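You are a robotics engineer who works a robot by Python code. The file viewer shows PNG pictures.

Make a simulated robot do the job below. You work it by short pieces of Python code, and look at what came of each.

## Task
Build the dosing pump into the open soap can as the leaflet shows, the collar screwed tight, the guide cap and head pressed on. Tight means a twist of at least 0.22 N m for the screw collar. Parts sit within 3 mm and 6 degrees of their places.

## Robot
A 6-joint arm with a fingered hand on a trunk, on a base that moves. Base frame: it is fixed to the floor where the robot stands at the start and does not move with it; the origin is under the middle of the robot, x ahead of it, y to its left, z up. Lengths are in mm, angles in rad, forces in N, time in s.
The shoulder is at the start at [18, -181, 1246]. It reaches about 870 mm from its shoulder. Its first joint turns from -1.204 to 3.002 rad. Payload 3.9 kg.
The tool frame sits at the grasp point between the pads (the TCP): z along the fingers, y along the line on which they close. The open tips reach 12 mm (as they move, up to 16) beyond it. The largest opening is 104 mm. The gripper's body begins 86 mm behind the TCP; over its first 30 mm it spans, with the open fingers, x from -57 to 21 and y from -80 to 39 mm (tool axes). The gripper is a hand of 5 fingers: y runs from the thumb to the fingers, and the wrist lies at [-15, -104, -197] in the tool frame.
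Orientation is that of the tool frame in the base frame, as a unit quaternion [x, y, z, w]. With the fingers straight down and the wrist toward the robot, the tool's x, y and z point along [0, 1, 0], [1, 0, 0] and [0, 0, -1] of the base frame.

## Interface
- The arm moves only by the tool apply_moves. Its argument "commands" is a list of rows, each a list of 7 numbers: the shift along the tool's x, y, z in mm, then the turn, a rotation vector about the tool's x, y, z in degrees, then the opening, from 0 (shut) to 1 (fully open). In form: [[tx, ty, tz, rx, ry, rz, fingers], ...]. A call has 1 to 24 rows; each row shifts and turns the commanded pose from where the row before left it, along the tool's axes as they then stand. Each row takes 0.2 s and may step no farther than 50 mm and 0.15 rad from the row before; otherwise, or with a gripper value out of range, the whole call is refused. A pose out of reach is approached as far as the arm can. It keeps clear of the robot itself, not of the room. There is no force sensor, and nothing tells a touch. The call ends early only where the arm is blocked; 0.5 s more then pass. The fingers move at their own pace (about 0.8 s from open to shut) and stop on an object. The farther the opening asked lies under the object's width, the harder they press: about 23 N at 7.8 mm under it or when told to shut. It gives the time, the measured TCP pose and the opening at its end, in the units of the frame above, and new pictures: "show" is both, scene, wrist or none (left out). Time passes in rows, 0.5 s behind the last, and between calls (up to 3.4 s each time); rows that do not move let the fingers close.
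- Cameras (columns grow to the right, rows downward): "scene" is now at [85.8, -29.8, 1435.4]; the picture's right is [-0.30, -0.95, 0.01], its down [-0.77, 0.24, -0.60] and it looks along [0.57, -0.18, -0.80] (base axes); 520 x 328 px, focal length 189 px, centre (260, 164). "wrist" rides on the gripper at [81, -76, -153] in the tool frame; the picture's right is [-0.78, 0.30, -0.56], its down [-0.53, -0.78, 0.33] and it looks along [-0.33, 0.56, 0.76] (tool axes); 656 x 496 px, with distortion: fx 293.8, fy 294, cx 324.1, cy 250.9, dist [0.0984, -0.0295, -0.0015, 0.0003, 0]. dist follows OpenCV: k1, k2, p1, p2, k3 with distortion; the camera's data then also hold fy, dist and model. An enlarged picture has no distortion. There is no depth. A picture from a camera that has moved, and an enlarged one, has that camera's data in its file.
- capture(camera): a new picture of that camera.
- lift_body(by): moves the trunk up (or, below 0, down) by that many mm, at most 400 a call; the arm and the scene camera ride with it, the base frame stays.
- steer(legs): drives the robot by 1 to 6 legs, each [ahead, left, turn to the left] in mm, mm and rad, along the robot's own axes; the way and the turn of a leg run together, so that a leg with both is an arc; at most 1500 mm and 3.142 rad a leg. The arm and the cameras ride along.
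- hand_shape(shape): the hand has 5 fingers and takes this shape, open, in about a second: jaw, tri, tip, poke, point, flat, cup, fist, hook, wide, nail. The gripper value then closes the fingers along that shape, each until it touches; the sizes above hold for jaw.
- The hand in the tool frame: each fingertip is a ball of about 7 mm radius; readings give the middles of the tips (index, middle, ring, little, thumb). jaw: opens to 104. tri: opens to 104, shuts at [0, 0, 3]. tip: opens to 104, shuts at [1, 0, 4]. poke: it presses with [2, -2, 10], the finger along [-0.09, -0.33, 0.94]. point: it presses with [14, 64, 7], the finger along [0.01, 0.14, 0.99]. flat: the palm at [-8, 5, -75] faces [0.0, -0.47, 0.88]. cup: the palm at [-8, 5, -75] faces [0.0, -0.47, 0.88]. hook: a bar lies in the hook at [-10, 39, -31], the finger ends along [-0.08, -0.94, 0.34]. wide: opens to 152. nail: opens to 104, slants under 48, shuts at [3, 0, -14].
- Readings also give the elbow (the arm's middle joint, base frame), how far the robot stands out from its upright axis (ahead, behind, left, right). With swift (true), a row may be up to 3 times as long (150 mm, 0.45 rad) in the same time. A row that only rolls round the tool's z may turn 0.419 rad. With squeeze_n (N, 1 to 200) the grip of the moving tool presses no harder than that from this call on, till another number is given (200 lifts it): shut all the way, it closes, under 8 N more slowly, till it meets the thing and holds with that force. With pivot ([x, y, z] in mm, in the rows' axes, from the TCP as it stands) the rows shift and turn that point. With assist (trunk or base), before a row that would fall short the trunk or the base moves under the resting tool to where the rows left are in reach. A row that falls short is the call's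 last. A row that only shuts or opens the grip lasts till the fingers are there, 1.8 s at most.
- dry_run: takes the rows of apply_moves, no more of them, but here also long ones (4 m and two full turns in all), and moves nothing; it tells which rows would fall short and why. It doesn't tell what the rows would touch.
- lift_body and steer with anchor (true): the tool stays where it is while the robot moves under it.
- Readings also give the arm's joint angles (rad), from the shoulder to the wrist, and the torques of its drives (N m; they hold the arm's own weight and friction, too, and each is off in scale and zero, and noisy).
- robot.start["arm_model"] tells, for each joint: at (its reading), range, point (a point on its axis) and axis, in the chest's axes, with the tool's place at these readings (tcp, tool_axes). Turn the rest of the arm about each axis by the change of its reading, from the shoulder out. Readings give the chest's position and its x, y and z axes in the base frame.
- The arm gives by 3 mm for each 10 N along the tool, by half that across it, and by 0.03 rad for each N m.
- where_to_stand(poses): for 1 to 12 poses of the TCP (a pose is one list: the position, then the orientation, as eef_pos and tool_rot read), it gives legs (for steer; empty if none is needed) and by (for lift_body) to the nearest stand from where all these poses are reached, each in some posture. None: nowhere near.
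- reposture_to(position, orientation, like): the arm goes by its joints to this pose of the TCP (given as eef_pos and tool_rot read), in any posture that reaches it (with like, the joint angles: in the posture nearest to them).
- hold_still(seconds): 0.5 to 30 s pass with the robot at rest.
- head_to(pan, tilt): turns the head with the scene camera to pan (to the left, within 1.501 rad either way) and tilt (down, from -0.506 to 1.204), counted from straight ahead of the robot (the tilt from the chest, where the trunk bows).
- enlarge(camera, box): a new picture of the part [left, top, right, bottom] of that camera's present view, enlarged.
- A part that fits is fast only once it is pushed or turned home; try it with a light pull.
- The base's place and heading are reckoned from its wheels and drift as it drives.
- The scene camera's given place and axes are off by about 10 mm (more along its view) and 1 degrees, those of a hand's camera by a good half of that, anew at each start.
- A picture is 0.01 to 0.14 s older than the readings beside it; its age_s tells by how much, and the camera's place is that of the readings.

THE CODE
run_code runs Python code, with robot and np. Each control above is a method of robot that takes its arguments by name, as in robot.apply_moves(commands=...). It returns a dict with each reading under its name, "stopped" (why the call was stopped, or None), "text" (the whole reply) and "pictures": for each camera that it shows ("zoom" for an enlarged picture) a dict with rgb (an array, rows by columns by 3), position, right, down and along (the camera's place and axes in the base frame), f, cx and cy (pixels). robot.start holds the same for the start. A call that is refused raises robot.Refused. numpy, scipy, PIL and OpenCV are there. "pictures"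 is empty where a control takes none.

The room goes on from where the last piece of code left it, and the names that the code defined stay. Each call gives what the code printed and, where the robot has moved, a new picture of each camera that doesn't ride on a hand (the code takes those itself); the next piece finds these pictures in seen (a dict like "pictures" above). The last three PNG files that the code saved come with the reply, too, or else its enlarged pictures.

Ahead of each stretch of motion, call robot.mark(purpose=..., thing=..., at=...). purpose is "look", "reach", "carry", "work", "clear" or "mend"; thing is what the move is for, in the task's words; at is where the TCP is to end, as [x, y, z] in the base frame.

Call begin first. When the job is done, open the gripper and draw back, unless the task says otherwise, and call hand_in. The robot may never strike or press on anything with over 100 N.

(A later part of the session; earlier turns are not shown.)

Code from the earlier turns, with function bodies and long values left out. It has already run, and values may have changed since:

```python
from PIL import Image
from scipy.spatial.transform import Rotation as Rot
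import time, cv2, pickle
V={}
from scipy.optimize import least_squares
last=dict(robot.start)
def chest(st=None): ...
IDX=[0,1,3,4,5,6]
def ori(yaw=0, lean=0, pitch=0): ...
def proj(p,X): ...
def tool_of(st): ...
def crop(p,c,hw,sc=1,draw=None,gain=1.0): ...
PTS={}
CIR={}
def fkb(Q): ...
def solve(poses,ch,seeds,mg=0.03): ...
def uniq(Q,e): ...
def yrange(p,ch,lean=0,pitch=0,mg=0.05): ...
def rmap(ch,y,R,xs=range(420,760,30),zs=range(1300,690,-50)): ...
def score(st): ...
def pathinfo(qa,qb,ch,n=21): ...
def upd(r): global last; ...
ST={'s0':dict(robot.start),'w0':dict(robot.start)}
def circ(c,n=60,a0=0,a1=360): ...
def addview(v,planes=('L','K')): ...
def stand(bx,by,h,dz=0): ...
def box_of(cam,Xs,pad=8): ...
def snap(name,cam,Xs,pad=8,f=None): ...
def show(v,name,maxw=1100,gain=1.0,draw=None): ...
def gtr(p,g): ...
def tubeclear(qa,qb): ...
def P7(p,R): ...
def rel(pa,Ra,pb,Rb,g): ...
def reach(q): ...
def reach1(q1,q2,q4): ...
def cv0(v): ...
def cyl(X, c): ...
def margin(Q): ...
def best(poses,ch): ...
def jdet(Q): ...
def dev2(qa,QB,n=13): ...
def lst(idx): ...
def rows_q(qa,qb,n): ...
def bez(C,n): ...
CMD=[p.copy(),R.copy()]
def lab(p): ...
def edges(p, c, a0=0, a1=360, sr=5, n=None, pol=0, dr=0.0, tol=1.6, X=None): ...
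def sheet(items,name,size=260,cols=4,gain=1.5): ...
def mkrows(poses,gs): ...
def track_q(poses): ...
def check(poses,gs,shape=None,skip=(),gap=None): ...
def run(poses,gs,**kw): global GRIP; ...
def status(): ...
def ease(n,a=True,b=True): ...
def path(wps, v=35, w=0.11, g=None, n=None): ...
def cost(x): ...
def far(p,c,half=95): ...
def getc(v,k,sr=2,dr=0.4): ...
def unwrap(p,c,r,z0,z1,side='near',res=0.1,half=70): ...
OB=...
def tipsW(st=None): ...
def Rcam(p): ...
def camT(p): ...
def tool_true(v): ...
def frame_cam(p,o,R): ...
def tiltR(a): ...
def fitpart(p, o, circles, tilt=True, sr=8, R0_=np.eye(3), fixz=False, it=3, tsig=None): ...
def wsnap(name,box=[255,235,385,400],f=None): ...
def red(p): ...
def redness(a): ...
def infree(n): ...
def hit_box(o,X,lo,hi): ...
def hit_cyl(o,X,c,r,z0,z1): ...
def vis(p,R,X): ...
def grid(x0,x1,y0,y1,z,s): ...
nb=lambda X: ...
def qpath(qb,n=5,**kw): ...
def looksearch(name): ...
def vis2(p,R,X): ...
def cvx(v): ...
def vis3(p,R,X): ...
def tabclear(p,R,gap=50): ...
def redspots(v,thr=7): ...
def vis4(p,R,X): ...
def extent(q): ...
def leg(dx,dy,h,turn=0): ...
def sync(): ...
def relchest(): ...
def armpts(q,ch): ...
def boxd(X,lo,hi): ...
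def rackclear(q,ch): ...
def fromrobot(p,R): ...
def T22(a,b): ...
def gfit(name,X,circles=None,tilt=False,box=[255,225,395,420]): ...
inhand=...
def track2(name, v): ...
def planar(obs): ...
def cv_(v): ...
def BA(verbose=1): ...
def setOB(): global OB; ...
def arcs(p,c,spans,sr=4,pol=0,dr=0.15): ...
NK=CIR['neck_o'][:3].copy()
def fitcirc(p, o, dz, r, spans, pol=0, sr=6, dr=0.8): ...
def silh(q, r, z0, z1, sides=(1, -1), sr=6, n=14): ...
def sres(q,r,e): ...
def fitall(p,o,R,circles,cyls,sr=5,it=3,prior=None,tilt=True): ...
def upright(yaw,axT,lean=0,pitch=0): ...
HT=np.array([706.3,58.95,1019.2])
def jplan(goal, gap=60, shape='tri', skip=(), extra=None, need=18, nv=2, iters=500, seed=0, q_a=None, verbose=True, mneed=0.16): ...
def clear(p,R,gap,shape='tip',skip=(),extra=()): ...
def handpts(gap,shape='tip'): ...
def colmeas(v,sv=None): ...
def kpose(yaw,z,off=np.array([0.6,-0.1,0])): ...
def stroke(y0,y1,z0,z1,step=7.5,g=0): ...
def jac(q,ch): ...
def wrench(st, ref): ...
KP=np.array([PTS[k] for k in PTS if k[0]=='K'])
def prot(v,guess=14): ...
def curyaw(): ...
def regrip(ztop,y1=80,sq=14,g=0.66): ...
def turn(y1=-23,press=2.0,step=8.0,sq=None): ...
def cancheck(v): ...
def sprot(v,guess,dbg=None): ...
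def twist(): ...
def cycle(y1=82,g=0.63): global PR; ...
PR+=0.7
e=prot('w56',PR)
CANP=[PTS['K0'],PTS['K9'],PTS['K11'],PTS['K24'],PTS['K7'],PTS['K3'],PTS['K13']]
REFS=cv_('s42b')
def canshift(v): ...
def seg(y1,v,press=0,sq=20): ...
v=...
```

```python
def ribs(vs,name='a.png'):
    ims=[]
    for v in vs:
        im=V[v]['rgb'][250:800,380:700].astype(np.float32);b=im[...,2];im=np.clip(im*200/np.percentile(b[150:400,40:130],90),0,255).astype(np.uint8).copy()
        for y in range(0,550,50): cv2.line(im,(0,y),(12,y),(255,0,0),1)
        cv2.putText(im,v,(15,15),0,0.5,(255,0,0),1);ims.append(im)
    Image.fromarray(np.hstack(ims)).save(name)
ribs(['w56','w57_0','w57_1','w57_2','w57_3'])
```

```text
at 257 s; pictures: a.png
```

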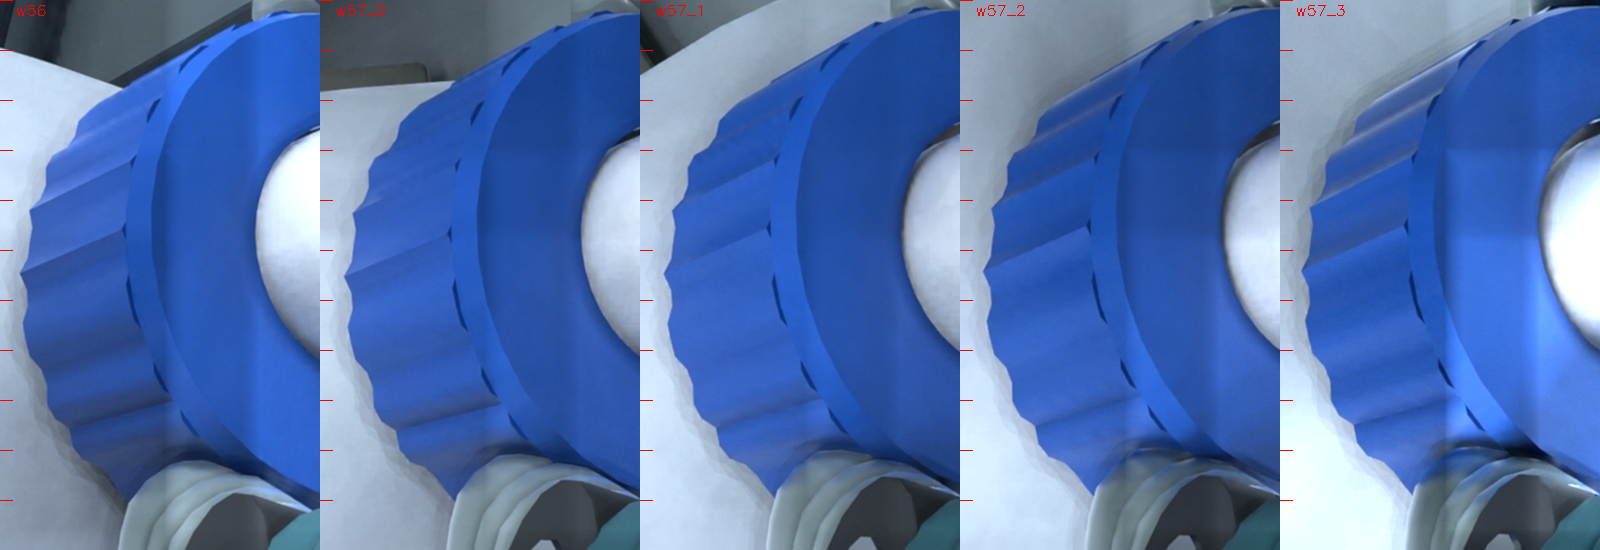

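```python
regrip(1019.2-22.9,y1=78,sq=20,g=0.61)
wsnap('w58',[205,225,405,440]);vs=['w58']
for i,y in enumerate((53,28,3,-23)):
    v='58_%d'%i;vs.append('w'+v)
    if not seg(y,v,press=2 if i==0 else 0): break
ribs(vs);show('s'+v,'b.png',gain=1.3,draw=[(proj(cv_('s'+v),KP),(255,0,0))]);show('w'+v,'c.png',gain=1.4)
```

```text
rows 14 maxstep 1.2 mm 0.264 rad ikerr 0.0 margin 0.35 dq 0.28 clear 2.9 handle @12 qend [ 0.83  0.39  1.    0.82 -1.5  -0.97]
dry: every row is in reach
t 262.2 tcp [703.9  57.8 990.4] err [-3.   -1.53  2.3 ] roterr [-0.24 -0.09 -0.17] gap 40.8 tips [7.9, 26.9, 4.3] [-8.2, 29.3, 3.1] [-0.5, -28.9, 2.6] 
  q [0.826, 0.384, 0.0, 1.033, 0.805, -1.515, -0.948] tq [18.63, 5.21, 0.08, 9.1, 0.11, 1.39, -0.14] chest [-15.6, 23.1, 1338.9]
t 263.5 tcp [702.1  61.6 989.3] err [-4.73  2.53  3.55] roterr [0.25 0.04 0.89] gap 39.5 tips [8.7, 26.0, 3.9] [-8.2, 30.1, 2.7] [-5.9, -28.4, 2.4] 
  q [0.668, 0.356, 0.0, 1.283, 0.602, -1.388, -0.471] tq [16.14, 8.7, -0.1, 8.01, -1.1, 2.42, 0.05] chest [-17.2, 23.1, 1340.1]
58_0 yaw 53 twist 0.89 can px [[0, 0], [0, 1], [1, 0], [0, 0], [0, 0], [0, 0], [0, 0]]
s58_0 scale 1
w58_0 scale 0.8688783570300158
at 264 s; pictures: scene, a.png, b.png, c.png
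```

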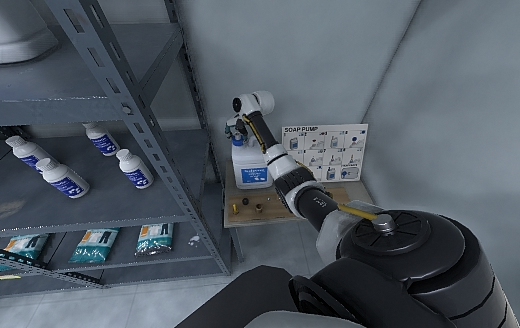

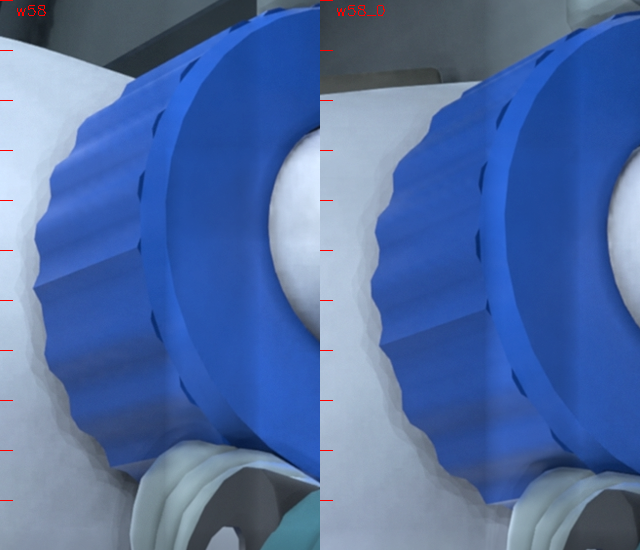

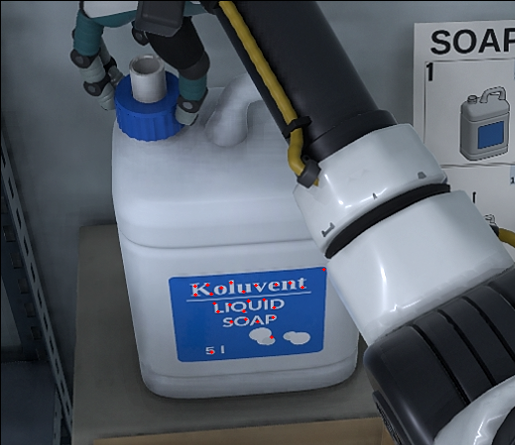

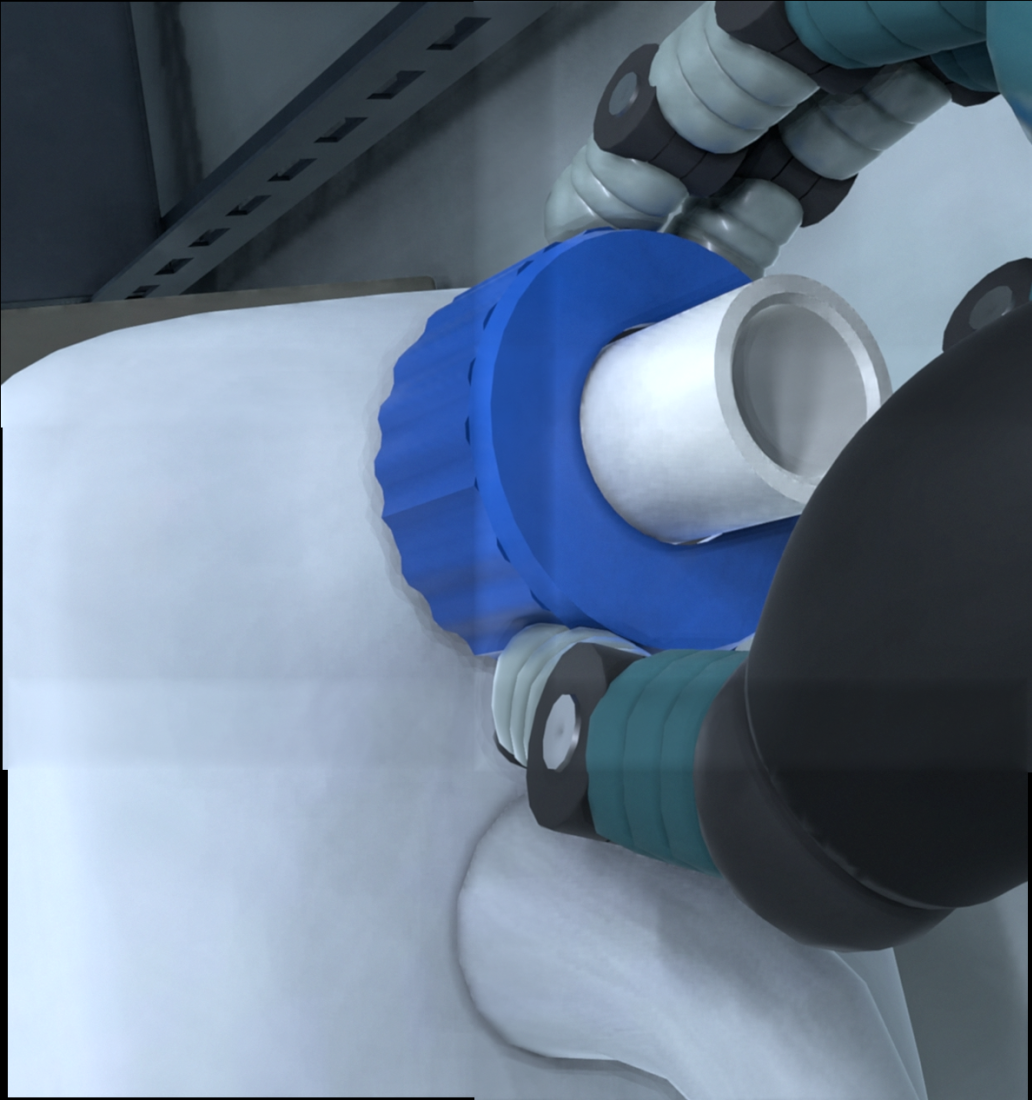

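```python
J=jac(np.array(last['joint angles']),chest(last));print(np.round(J,3))
print(wrench(ST['w58_0'],ST['w57_0']))
dt=(np.array(ST['w58_0']['joint torques'])-np.array(ST['w57_0']['joint torques']))[IDX]
sg=np.array([1.0,1.8,0.7,0.25,0.3,0.04]);pr=np.array([20,20,10,0.25,0.25,2.0])
A=np.vstack([J.T/sg[:,None],np.diag(1/pr)]);x=np.linalg.lstsq(A,np.r_[dt/sg,np.zeros(6)],rcond=None)[0];print(x,np.sqrt(np.diag(np.linalg.inv(A.T@A))))
for v in ['w57_0','w57_1','w57_2','w57_3','w58','w58_0']:
    pt,Rt=tool_true(v);print(v,pt,np.degrees(np.arctan2(Rt[1,1],Rt[0,1])))
print(last['text'])
```

```text
[[ 0.3   0.25  0.07 -0.1   0.19 -0.02]
 [ 0.18 -0.6   0.13  0.21  0.09  0.03]
 [ 0.59  0.13  0.37  0.    0.09  0.01]
 [ 0.52 -0.67  0.3   0.84  0.51  0.36]
 [-0.86 -0.41 -0.91  0.39 -0.82  0.49]
 [ 0.   -0.62  0.28  0.38 -0.27 -0.8 ]]
[ 8.01  5.4  -3.44 -0.05 -0.5  -0.69]
[10.15  5.07 -3.25 -0.01 -0.03 -0.45] [2.05 1.59 1.72 0.24 0.24 0.15]
w57_0 [704.34  59.6  992.46] 53.997204303737234
w57_1 [704.87  59.57 990.82] 29.02579537673259
w57_2 [705.43  59.81 990.51] 2.990998448697631
w57_3 [706.07  60.4  990.58] -22.896912969812714
w58 [704.47  58.74 989.77] 77.88521055228303
w58_0 [701.43  60.8  990.07] 53.85698482636336
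time_s: 263.5
eef_pos: [702.1, 61.6, 989.3]
tool_rot: [0.31, 0.951, 0.002, -0.001]
finger_gap: 39.5
shape: tri
fingertips: [[8.7, 26.0, 3.9], [-8.2, 30.1, 2.7], [-24.5, -3.2, -64.7], [-37.4, -5.8, -70.4], [-5.9, -28.4, 2.4]]
joint angles: [0.668, 0.356, 0.0, 1.283, 0.602, -1.388, -0.471]
joint torques: [16.14, 8.7, -0.1, 8.01, -1.1, 2.42, 0.05]
elbow: [353.7, -96.7, 1114.2]
joints allow a turn about the tool's z of: [2.269, -0.698]
trunk travel left (down, up): [-443.0, 14.0]
robot x, y, heading: [7.5, 37.3, 0.542]
stands out: [672.0, 291.0, 290.0, 443.0]
chest position: [-17.2, 23.1, 1340.1]
chest axes: [[0.8559, 0.5171, -0.0013], [-0.5171, 0.8559, 0.002], [0.0021, -0.001, 1.0]]
head pan, tilt: [-0.66, 0.85]
at 264 s; pictures: none, as the robot has not moved
```

```python
HELD=np.zeros((0,4));OB['hous']=[(HT[0],HT[1],12.1,1020),(HT[0],HT[1],25,996)]
tb=CIR['tube_o'];print(tb);ch=chest(last)
pts=[(567,-113,925),(567,-113,980),(595,-60,1050),(610,0,1120),(620,40,1190),(650,59,1225),(706,59,1250),(706,59,1150),(706,59,1035)]
for lean in (0,15,30):
    for yaw in (-20,0,10,20,30,40,50,60):
        m,Q=best([(np.array(a,float),ori(yaw,lean)) for a in pts],ch);print(lean,yaw,m)
```

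```text
[ 566.85 -112.79  937.09    8.13]
0 -20 [ 0.42  0.38  0.17  0.06 -1.02  0.02  0.13  0.27  0.39]
0 0 [ 0.55  0.42  0.31  0.1  -1.01  0.02  0.15  0.3   0.43]
0 10 [ 0.54  0.41  0.41  0.13 -1.01  0.02  0.15  0.3   0.47]
0 20 [0.55 0.37 0.43 0.18 0.   0.02 0.14 0.31 0.51]
0 30 [0.56 0.11 0.44 0.24 0.02 0.03 0.14 0.31 0.56]
0 40 [ 0.5  -1.01  0.47  0.3   0.06  0.04  0.14  0.31  0.56]
0 50 [ 0.46 -1.04  0.46  0.35  0.09  0.04  0.13  0.3   0.54]
0 60 [0.44 0.08 0.45 0.36 0.1  0.04 0.12 0.28 0.51]
15 -20 [0.53 0.39 0.38 0.13 0.01 0.03 0.14 0.31 0.38]
15 0 [ 0.55 -1.04  0.39  0.26  0.04  0.04  0.16  0.34  0.48]
15 10 [ 0.51 -1.08  0.42  0.36  0.09  0.07  0.17  0.35  0.54]
15 20 [ 0.44 -1.08  0.34  0.44  0.15  0.1   0.18  0.36  0.61]
15 30 [ 0.4  -1.09  0.32  0.49  0.19  0.12  0.18  0.36  0.6 ]
15 40 [ 0.4  -0.46  0.36  0.49  0.2   0.12  0.17  0.34  0.57]
15 50 [0.44 0.18 0.42 0.44 0.18 0.1  0.14 0.3  0.52]
15 60 [0.5  0.32 0.5  0.35 0.13 0.06 0.11 0.25 0.46]
30 -20 [ 0.56 -1.04  0.34  0.35  0.14  0.13  0.23  0.43  0.39]
30 0 [ 0.31 -1.06 -1.02  0.39  0.32  0.23  0.28  0.5   0.53]
30 10 [ 0.25 -1.09 -1.03  0.44  0.42  0.28  0.3   0.51  0.6 ]
30 20 [ 0.32 -1.01 -1.02  0.49  0.46  0.31  0.3   0.5   0.69]
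30 30 [ 0.36 -0.04  0.21  0.52  0.44  0.3   0.27  0.46  0.67]
30 40 [0.44 0.21 0.35 0.58 0.38 0.25 0.22 0.39 0.58]
30 50 [0.52 0.36 0.47 0.47 0.27 0.17 0.17 0.31 0.34]
30 60 [ 0.6   0.47  0.47  0.3   0.15  0.07 -1.    0.12 -1.05]
at 264 s; pictures: none, as the robot has not moved
```

```python
P0=CMD[0].copy();R0k=CMD[1].copy()
robot.mark(purpose='clear',thing='screw collar',at=list(P0+[0,0,60]))
ps=[(P0+[0,0,1.5],R0k),(P0+[0,0,2.5],R0k),(P0+[0,0,3],R0k)];gs=[0.5,0.62,0.62]
run(ps,gs)
ps,gs=path([(P0+[0,0,62],R0k)],v=16,g=0.62)
if check(ps,gs,skip=('hous',)): run(ps,gs)
p=wsnap('w59',[185,215,405,430])
oh,Rh,eh,rms=fitall(p,HT,np.eye(3),[(0,12.05,-90,90,0),(0,12.05,130,230,0),(-1.0,9.02,-180,180,1)],[(12.05,-4,-20,(1,-1))],sr=10);print(oh,Rh[:,2],rms)
e2=fitcirc(p,oh,-24.3,23.15,[(100,260)],sr=4,dr=0.3)
show('w59','a.png',gain=1.3,draw=[(eh,(255,0,255)),(e2,(255,255,0))]);print(canshift('s59').tolist())
Rt_=ori(15);goal=(np.r_[tb[:2],978],Rt_)
w=jplan(goal,gap=60,need=30,iters=300,mneed=0.25,nv=1)
for a,b in w: print(a,np.degrees(np.arctan2(b[1,1],b[0,1])).round(),b[:,2])
ps,gs=path(w,v=30,w=0.10,g=0.55);ok=check(ps,gs);print([round(clear(a,b,57,'tri')[0]) for a,b in ps]);Q,_=track_q(ps);print(np.abs(np.diff(Q,axis=0)).max(1))
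```

```text
t 265.0 tcp [703.8  57.9 991.2] err [-3.03 -1.17  2.45] roterr [-0.07  0.15 -0.09] gap 63.3 tips [8.7, 38.8, 4.1] [-9.4, 38.7, 4.0] [0.5, -40.9, 1.7] 
  q [0.668, 0.354, 0.0, 1.292, 0.586, -1.393, -0.452] tq [15.88, 6.7, -0.22, 9.23, -0.25, 0.97, -0.13] chest [-16.6, 23.9, 1339.2]
rows 6 maxstep 13.5 mm 0.000 rad ikerr 0.0 margin 0.50 dq 0.03 clear 19.1 handle @0 qend [ 0.74  0.38  1.34  0.6  -1.51 -0.41]
dry: every row is in reach
t 266.6 tcp [ 705.    57.4 1051.4] err [-1.83 -1.67  3.65] roterr [-0.18  0.18 -0.09] gap 63.3 tips [8.7, 38.8, 4.1] [-9.4, 38.7, 4.0] [0.5, -40.9, 1.7] 
  q [0.735, 0.374, 0.0, 1.37, 0.592, -1.527, -0.396] tq [16.54, 6.77, -0.23, 8.48, -0.17, 0.89, -0.08] chest [-16.6, 23.9, 1339.2]
[ 706.52   59.18 1019.37] [0.01 0.   1.  ] 0.0831165143797966
dz -22.93 r 23.80 rms 0.92 n 90
w59 scale 0.842911877394636
[[1, 0], [1, 0], [0, 0], [0, 0], [-1, 0], [0, -1], [1, 1]]
len 264 ang 40 clear 30.2 margin 0.41 extra 0.0 elbow ymin -365
[ 687.55   36.89 1063.97] 46.0 [ 0.02  0.02 -1.  ]
[ 666.64   18.25 1073.59] 40.0 [ 0.04  0.04 -1.  ]
[ 642.84    2.57 1076.65] 35.0 [ 0.06  0.06 -1.  ]
[ 620.49  -13.77 1070.1 ] 30.0 [ 0.06  0.07 -1.  ]
[ 603.14  -34.39 1053.15] 26.0 [ 0.05  0.06 -1.  ]
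[ 590.06  -59.27 1029.6 ] 21.0 [ 0.04  0.05 -1.  ]
[ 578.85  -86.51 1003.53] 18.0 [ 0.02  0.02 -1.  ]
[ 566.85 -112.79  978.  ] 15.0 [ 0.  0. -1.]
rows 12 maxstep 28.6 mm 0.092 rad ikerr 0.0 margin 0.41 dq 0.17 clear 27.1 hous @0 qend [-0.32  1.05  2.1   0.49 -1.08  0.86]
dry: every row is in reach
[27, 31, 40, 51, 65, 73, 71, 65, 48, 39, 38, 39]
[0.1  0.14 0.16 0.17 0.15 0.13 0.11 0.11 0.09 0.07 0.04]
at 267 s; pictures: scene, a.png
```

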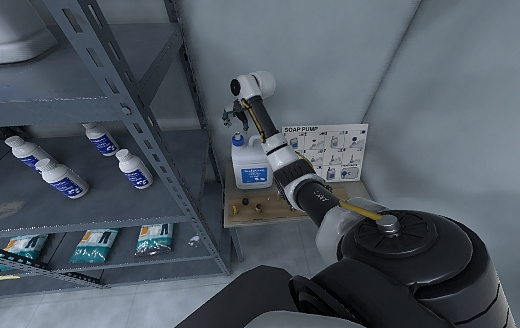

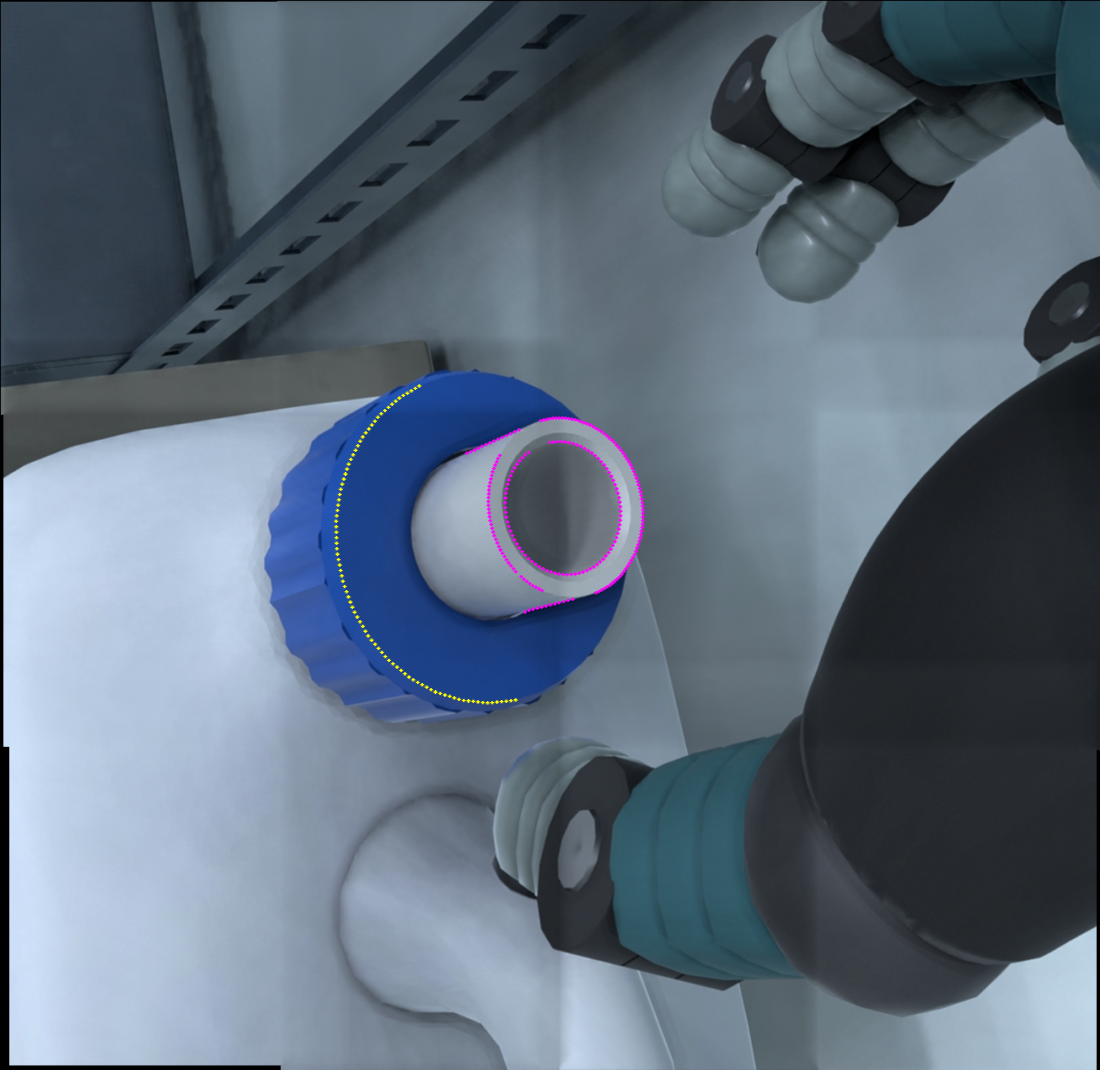

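```python
HT=np.array([706.4,59.05,1019.3])
robot.mark(purpose='reach',thing='dip tube',at=[tb[0],tb[1],936])
run(ps,gs)
p=wsnap('w60',[150,225,385,420])
show('w60','a.png',gain=1.4,draw=[(proj(p,circ(tb)),(255,255,0)),(proj(p,circ(np.r_[tb[:2],756,5])),(255,0,255))])
snap('s60','scene',[tb[:3]+[0,0,60],np.r_[tb[:2],700]],14);show('s60','b.png',gain=1.4)
```

```text
t 270.0 tcp [ 563.9 -113.1  980.7] err [-2.95 -0.31  2.7 ] roterr [ 0.02 -0.16  0.11] gap 56.3 tips [7.8, 35.6, 4.3] [-10.0, 35.7, 4.4] [-0.1, -36.3, 2.8] 
  q [-0.305, 1.035, 0.0, 2.119, 0.483, -1.108, 0.86] tq [6.25, 13.02, -0.17, 5.56, -0.96, 0.61, -0.17] chest [-17.1, 20.2, 1339.7]
w60 scale 0.792507204610951
s60 scale 1
at 270 s; pictures: scene, a.png, b.png
```

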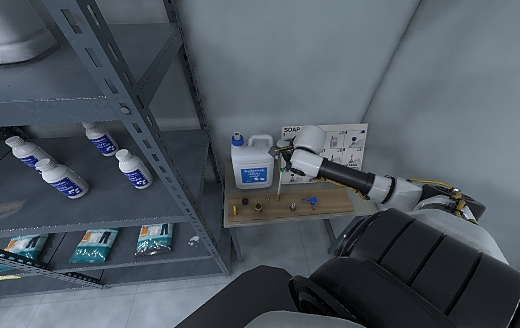

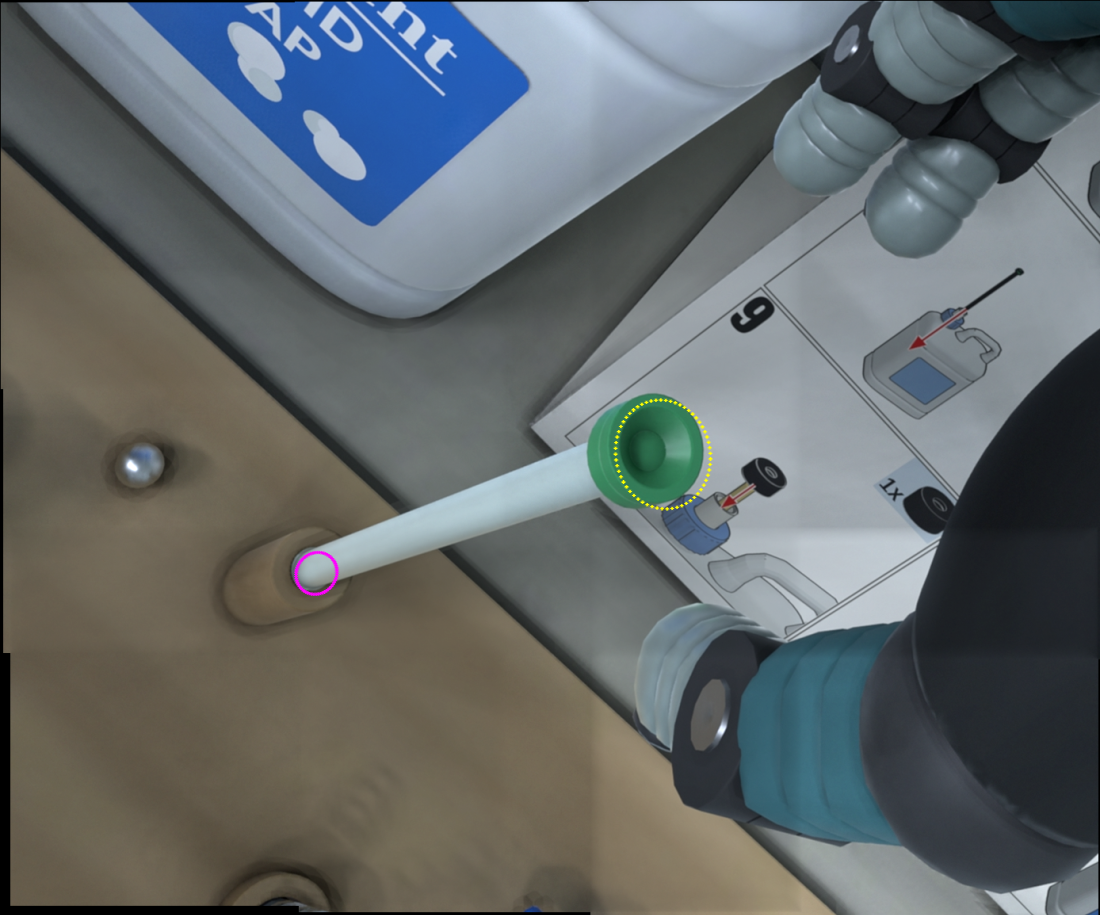

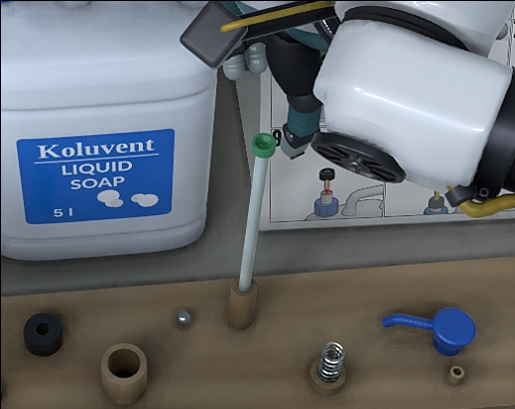

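```python
ot,_,e,rms=fitpart(p,tb[:3],[(0,8.13,-100,100,1)],tilt=False,sr=14,fixz=True);ot,_,e,rms=fitpart(p,ot,[(0,8.13,-100,100,1)],tilt=False,sr=2,fixz=True);print(ot,rms,len(e))
e2=fitcirc(p,ot,-7.5,8.13,[(110,155),(205,250)],sr=4,dr=0.2)
im,_=crop(p,proj(p,ot-[0,0,4]),110,4.5,[(e,(255,255,0)),(e2,(255,0,255))],1.8);Image.fromarray(im).save('a.png')
Image.fromarray(unwrap(p,ot,8.13,922,940,res=0.04,half=80)).save('b.png')
pt,Rt=tool_true('w60');print(pt,Rt.T@(ot-pt))
```

```text
[ 566.81 -111.3   937.09] 0.15188980017146247 53
dz -7.17 r 8.13 rms 0.21 n 32
[ 564.64 -111.12  981.5 ] [-0.86  1.92 44.41]
at 270 s; pictures: a.png, b.png
```

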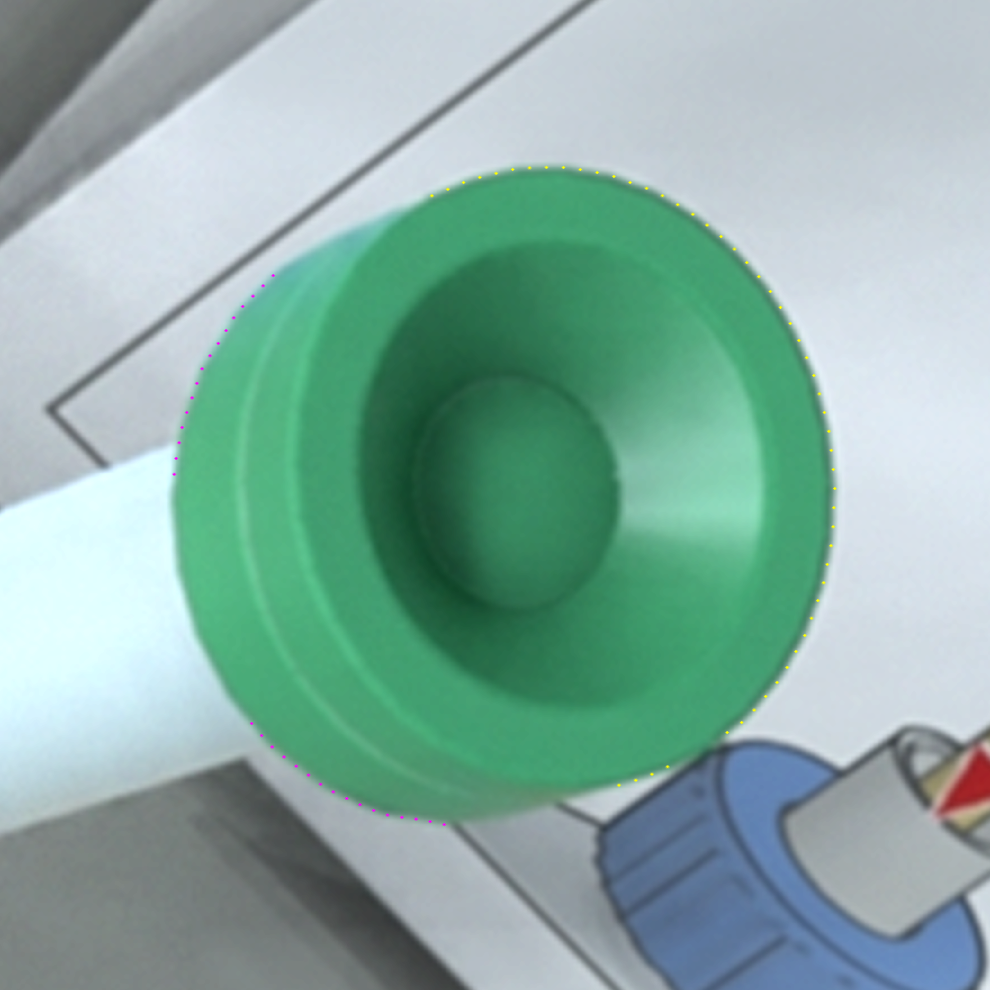

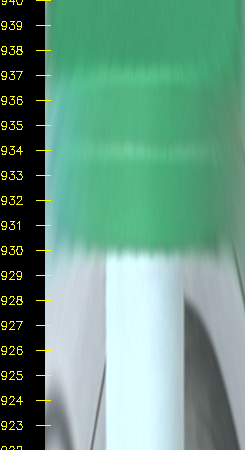

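```python
TH=[(0,8.13,-100,100,1),(0,8.13,120,240,0),(-7.1,8.13,110,150,0),(-7.1,8.13,215,250,0)]
ot2,_,e,rms=fitpart(p,ot,TH,tilt=False,sr=2);print(ot2,rms,Rt.T@(ot2-pt))
otm=(ot+ot2)/2
d=(otm-Rt@np.array([-0.4,-0.2,-0.7]))-pt;print(d)
pg=CMD[0]+d
ps,gs=path([(np.r_[pg[:2],pg[2]+20],Rt_),(pg,Rt_)],v=6.5,g=[0.52,0.42])
if check(ps,gs,skip=('tube',)):
    robot.mark(purpose='reach',thing='dip tube',at=list(pg));run(ps,gs)
    p=wsnap('w61',[235,235,385,410]);pt,Rt=tool_true('w61')
    tT,tR,e=inhand(p,'w61',Rt.T@(otm-pt),TH,tilt=False);print(pt+Rt@tT)
    show('w61','a.png',gain=1.4,draw=[(e,(255,255,0))])
```

```text
[ 566.76 -111.29  937.2 ] 0.515812233586484 [-0.83  1.87 44.3 ]
[  2.24   0.27 -45.05]
rows 9 maxstep 6.8 mm 0.000 rad ikerr 0.0 margin 0.43 dq 0.05 clear 33.6 can @8 qend [-0.23  0.8   1.98  0.4  -1.1   0.65]
dry: every row is in reach
t 272.1 tcp [ 568.5 -111.7  935.9] err [-0.59  0.82  2.95] roterr [ 0.02 -0.16  0.11] gap 43.9 tips [8.6, 29.8, 4.2] [-9.0, 28.8, 3.6] [-0.5, -28.8, 3.2] 
  q [-0.244, 0.817, 0.0, 2.009, 0.396, -1.105, 0.677] tq [5.32, 11.96, -0.09, 6.67, -0.92, 1.03, -0.16] chest [-17.3, 20.5, 1339.7]
in tool [ 0.23 -0.31 -0.96] axis in tool [-0.  0. -1.] rms 0.47
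[ 567.81 -112.86  936.58]
w61 scale 1
at 272 s; pictures: scene, a.png
```

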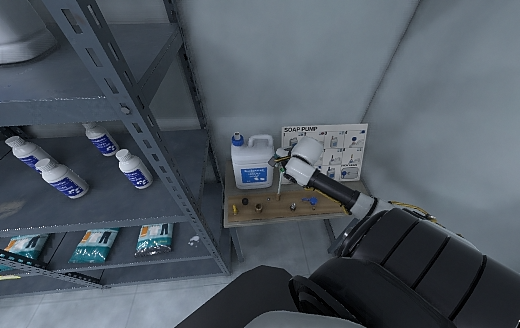

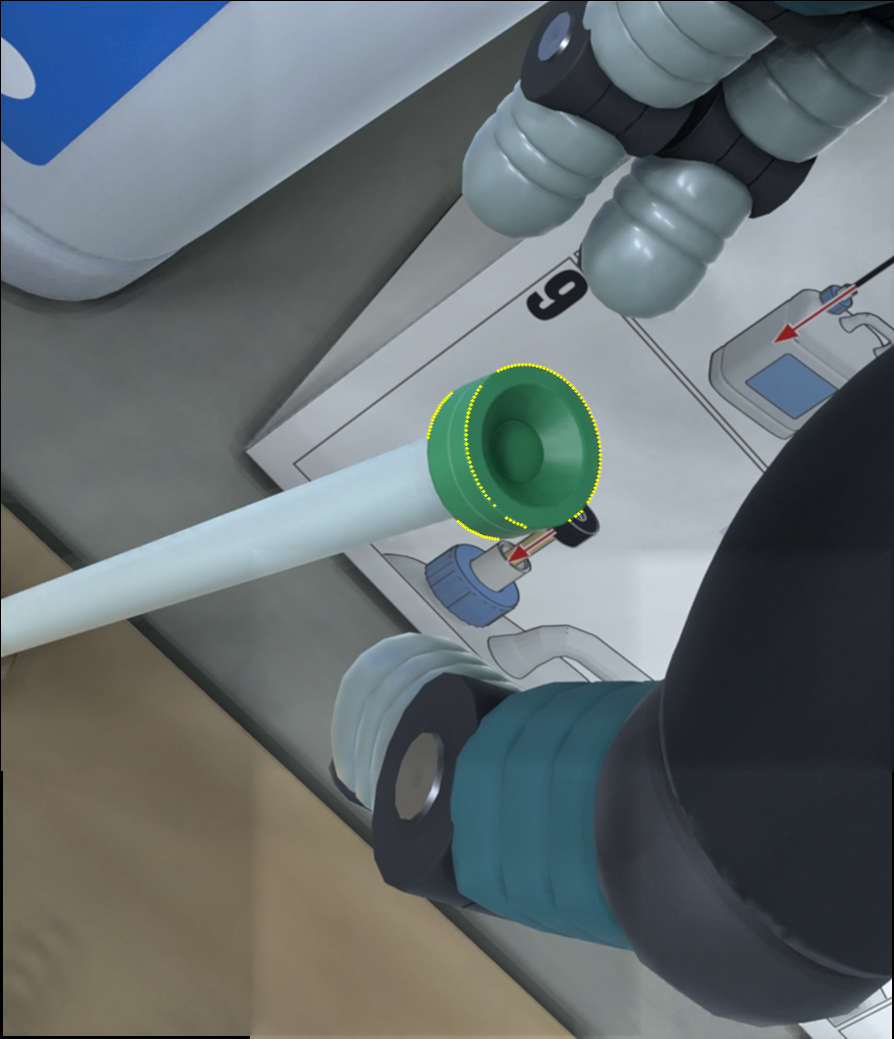

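```python
pg=CMD[0]+Rt_@np.array([0.4,0,-0.2])
run([(pg,Rt_)]*3,[0.27,0.0,0.0],squeeze_n=6)
p=wsnap('w62',[150,235,385,420]);pt,Rt=tool_true('w62')
TH2=[(0,8.13,-40,5,0),(0,8.13,120,240,0),(-7.1,8.13,125,150,0),(0,6.15,-180,180,0)]
tT,tR,e=inhand(p,'w62',np.array([-0.2,0,-0.8]),TH2,tilt=False);print(pt+Rt@tT)
im,_=crop(p,proj(p,pt),250,2,[(e,(255,255,0))],1.5);Image.fromarray(im).save('a.png')
snap('s62','scene',[tb[:3]+[0,0,60],np.r_[tb[:2],700]],14);show('s62','b.png',gain=1.4)
```

```text
t 274.7 tcp [ 566.6 -113.   936.1] err [-2.39 -0.86  2.95] roterr [ 0.02 -0.16  0.11] gap 7.8 tips [9.0, 7.7, 4.3] [-8.4, 9.6, 4.2] [1.2, -15.2, 3.5] 
  q [-0.243, 0.813, 0.0, 2.012, 0.393, -1.11, 0.677] tq [6.0, 11.72, 0.03, 6.68, -0.84, 0.93, -0.12] chest [-17.3, 20.4, 1339.7]
in tool [-1.34  0.73  0.45] axis in tool [ 0. -0. -1.] rms 1.21
[ 568.38 -112.74  934.53]
s62 scale 1
at 275 s; pictures: scene, a.png, b.png
```

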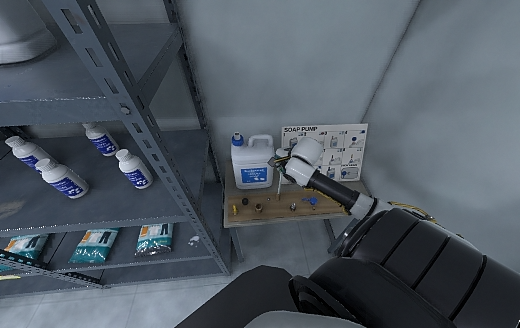

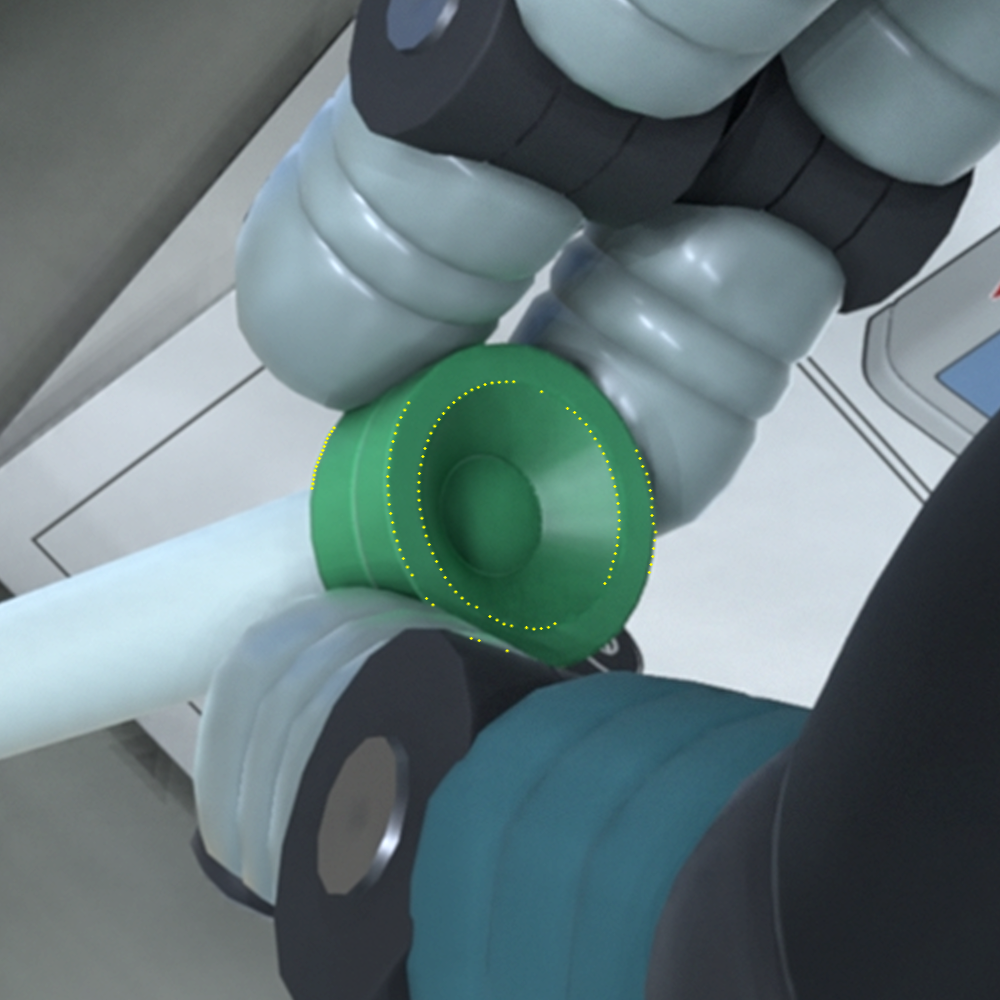

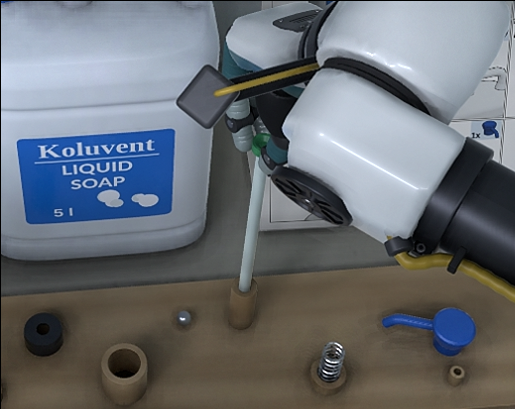

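```python
P0=CMD[0].copy()
ps,gs=path([(P0+[0,0,62],Rt_)],v=7)
if check(ps,gs,gap=9,skip=('tube',)):
    robot.mark(purpose='carry',thing='dip tube',at=[HT[0],HT[1],1033]);run(ps,gs)
    p=wsnap('w63',[150,235,385,420]);pt,Rt=tool_true('w63')
    tT,tR,e=inhand(p,'w63',np.array([-0.2,0,-0.8]),TH2,tilt=False);print(pt+Rt@tT)
    show('w63','a.png',gain=1.4,draw=[(e,(255,255,0)),(proj(p,circ(np.r_[(pt+Rt@tT)[:2],pt[2]-228,5])),(255,0,255))])
    snap('s63','scene',[tb[:3]+[0,0,90],np.r_[tb[:2],700]],14);show('s63','b.png',gain=1.4)
```

```text
rows 11 maxstep 7.1 mm 0.000 rad ikerr 0.0 margin 0.39 dq 0.04 clear 36.8 can @0 qend [-0.31  1.1   2.12  0.53 -1.09  0.89]
dry: every row is in reach
t 277.3 tcp [ 567.  -111.9  997.3] err [-1.99  0.24  2.15] roterr [ 0.02 -0.16  0.11] gap 8.6 tips [9.0, 7.7, 4.3] [-9.3, 9.7, 3.9] [0.8, -14.7, 3.8] 
  q [-0.353, 1.169, 0.0, 2.145, 0.524, -1.061, 0.97] tq [6.27, 13.9, -0.03, 4.73, -0.87, 0.56, -0.18] chest [-17.1, 20.1, 1339.7]
in tool [-3.34  1.89  2.63] axis in tool [-0. -0. -1.] rms 1.33
[ 569.9  -115.09  995.12]
w63 scale 0.7930785868781542
s63 scale 1
at 277 s; pictures: scene, a.png, b.png
```

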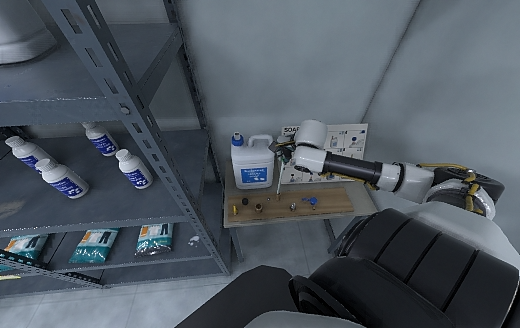

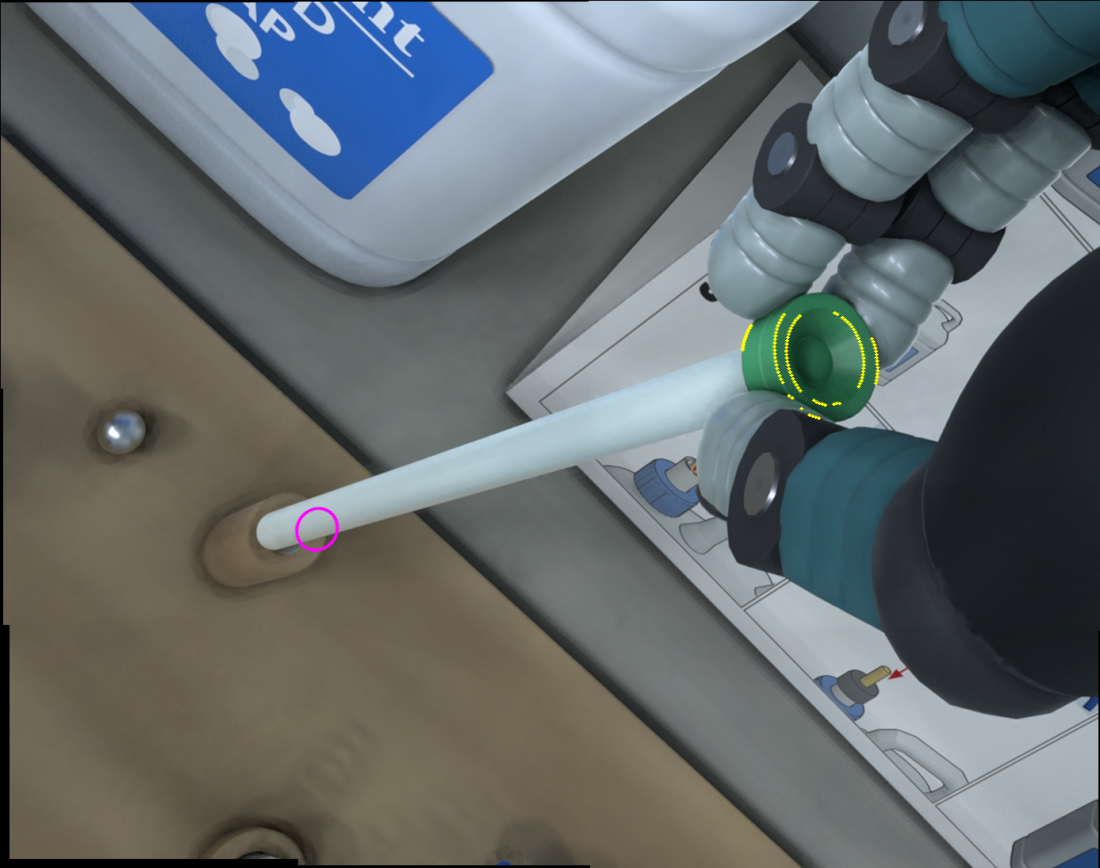

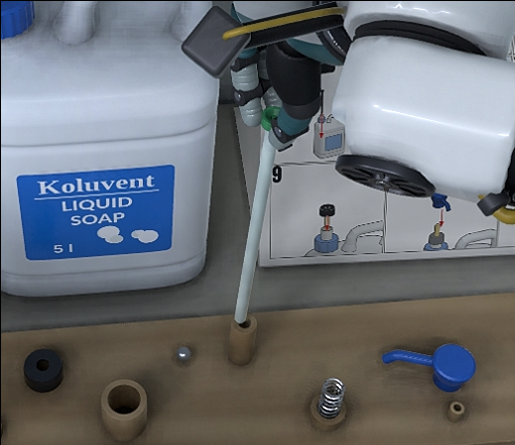

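```python
p61=cv_('w61');pt,Rt=tool_true('w61');X61=pt+Rt@np.array([0.23,-0.31,-0.96])
_=fitcirc(p61,X61,0,6.15,[(-180,180)],sr=2,dr=0.3);_=fitcirc(p61,X61,-3,8.13,[(120,240)],sr=2,dr=0.1);_=fitcirc(p61,X61,-7.1,8.13,[(110,150),(215,250)],sr=2,dr=0.1)
TH3=[(0,8.13,-45,-5,0),(0,8.13,130,190,0),(0,8.13,55,75,0),(-7.1,8.13,135,165,0),(0,6.15,-60,200,0)]
def headfit(v,z=None):
    p=cv_(v);pt,Rt=tool_true(v);X=pt+Rt@np.array([0,-0.3,-0.8])
    for sr in (6,2): X,_,e,rms=fitpart(p,X,TH3,tilt=False,sr=sr,fixz=z is not None)
    print(v,'head in tool',Rt.T@(X-pt),'rms %.2f'%rms);return X,e
for v in ('w62','w63'): X,e=headfit(v,1);X,e=headfit(v)
def tubefit(wv,sv,axT,L=229,r=5.0,sr=10,fitL=True):
    p=cv_(wv);s=cv_(sv);pt,Rt=tool_true(wv);X,eh=headfit(wv,1);a=Rt@axT;sh=np.zeros(3)
    def Rof(a):
        a=a/np.linalg.norm(a);v=np.cross([0,0,1.],a);return Rot.from_rotvec(v).as_matrix()
    for k in range(4):
        R=Rof(a);ew=np.vstack([silh(frame_cam(p,X,R),r,z0,z1,sr=sr if k<2 else 3) for z0,z1 in((-45,-110),(-110,-L+15))])
        es=np.vstack([silh(frame_cam(s,X+sh,R),r,z0,z1,sr=5 if k<2 else 2) for z0,z1 in((-40,-110),(-110,-L+10))])
        def f(x):
            R=Rof(np.r_[x[:2]/200,1]);return np.r_[sres(frame_cam(p,X,R),r+x[3],ew),sres(frame_cam(s,X+x[2]*s['right'],R),r+x[4],es)*1.5,x[2]*0.3,x[3]*20]
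        o=least_squares(f,np.r_[a[:2]/a[2]*200,0,0,0],loss='soft_l1',f_scale=0.4);a=np.r_[o.x[:2]/200,1];a/=np.linalg.norm(a);sh=o.x[2]*s['right']
    R=Rof(a);print('fit',o.x,'rms %.2f'%np.sqrt(np.mean(o.fun**2)),len(ew),len(es))
    return X,a,R,sh,ew,es
X,a,R,sh,ew,es=tubefit('w63','s63',np.array([0.02,0.0,-1]),sr=14)
pt,Rt=tool_true('w63');print('axis',a,'in tool',Rt.T@a)
p=cv_('w63');s=cv_('s63')
dr=[(ew,(255,0,255))]+[(proj(frame_cam(p,X,R),circ(np.array([0,0,-L,5]),20)),c) for L,c in((229,(255,0,0)),)]
im,_=crop(p,proj(p,X-a*180),150,3,dr,1.3);Image.fromarray(im).save('a.png')
im,_=crop(s,proj(s,X-a*190),60,8,[(es,(255,0,255)),(proj(frame_cam(s,X+sh,R),circ(np.array([0,0,-229,5]),20)),(255,0,0))],1.3);Image.fromarray(im).save('b.png')
```

```text
dz -0.27 r 6.09 rms 0.46 n 73
dz -3.42 r 8.12 rms 0.24 n 38
dz -7.28 r 8.08 rms 0.19 n 32
w62 head in tool [-0.72  0.13 -0.8 ] rms 0.92
w62 head in tool [-1.18  0.62  0.14] rms 0.82
w63 head in tool [ 0.08 -0.41 -0.8 ] rms 1.63
w63 head in tool [-2.58  2.36  4.73] rms 1.25
w63 head in tool [ 0.08 -0.41 -0.8 ] rms 1.63
fit [ 7.32 -6.58  1.33 -0.31 -0.47] rms 0.72 47 53
axis [ 0.04 -0.03  1.  ] in tool [-0.04  0.03 -1.  ]
at 277 s; pictures: a.png, b.png
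```

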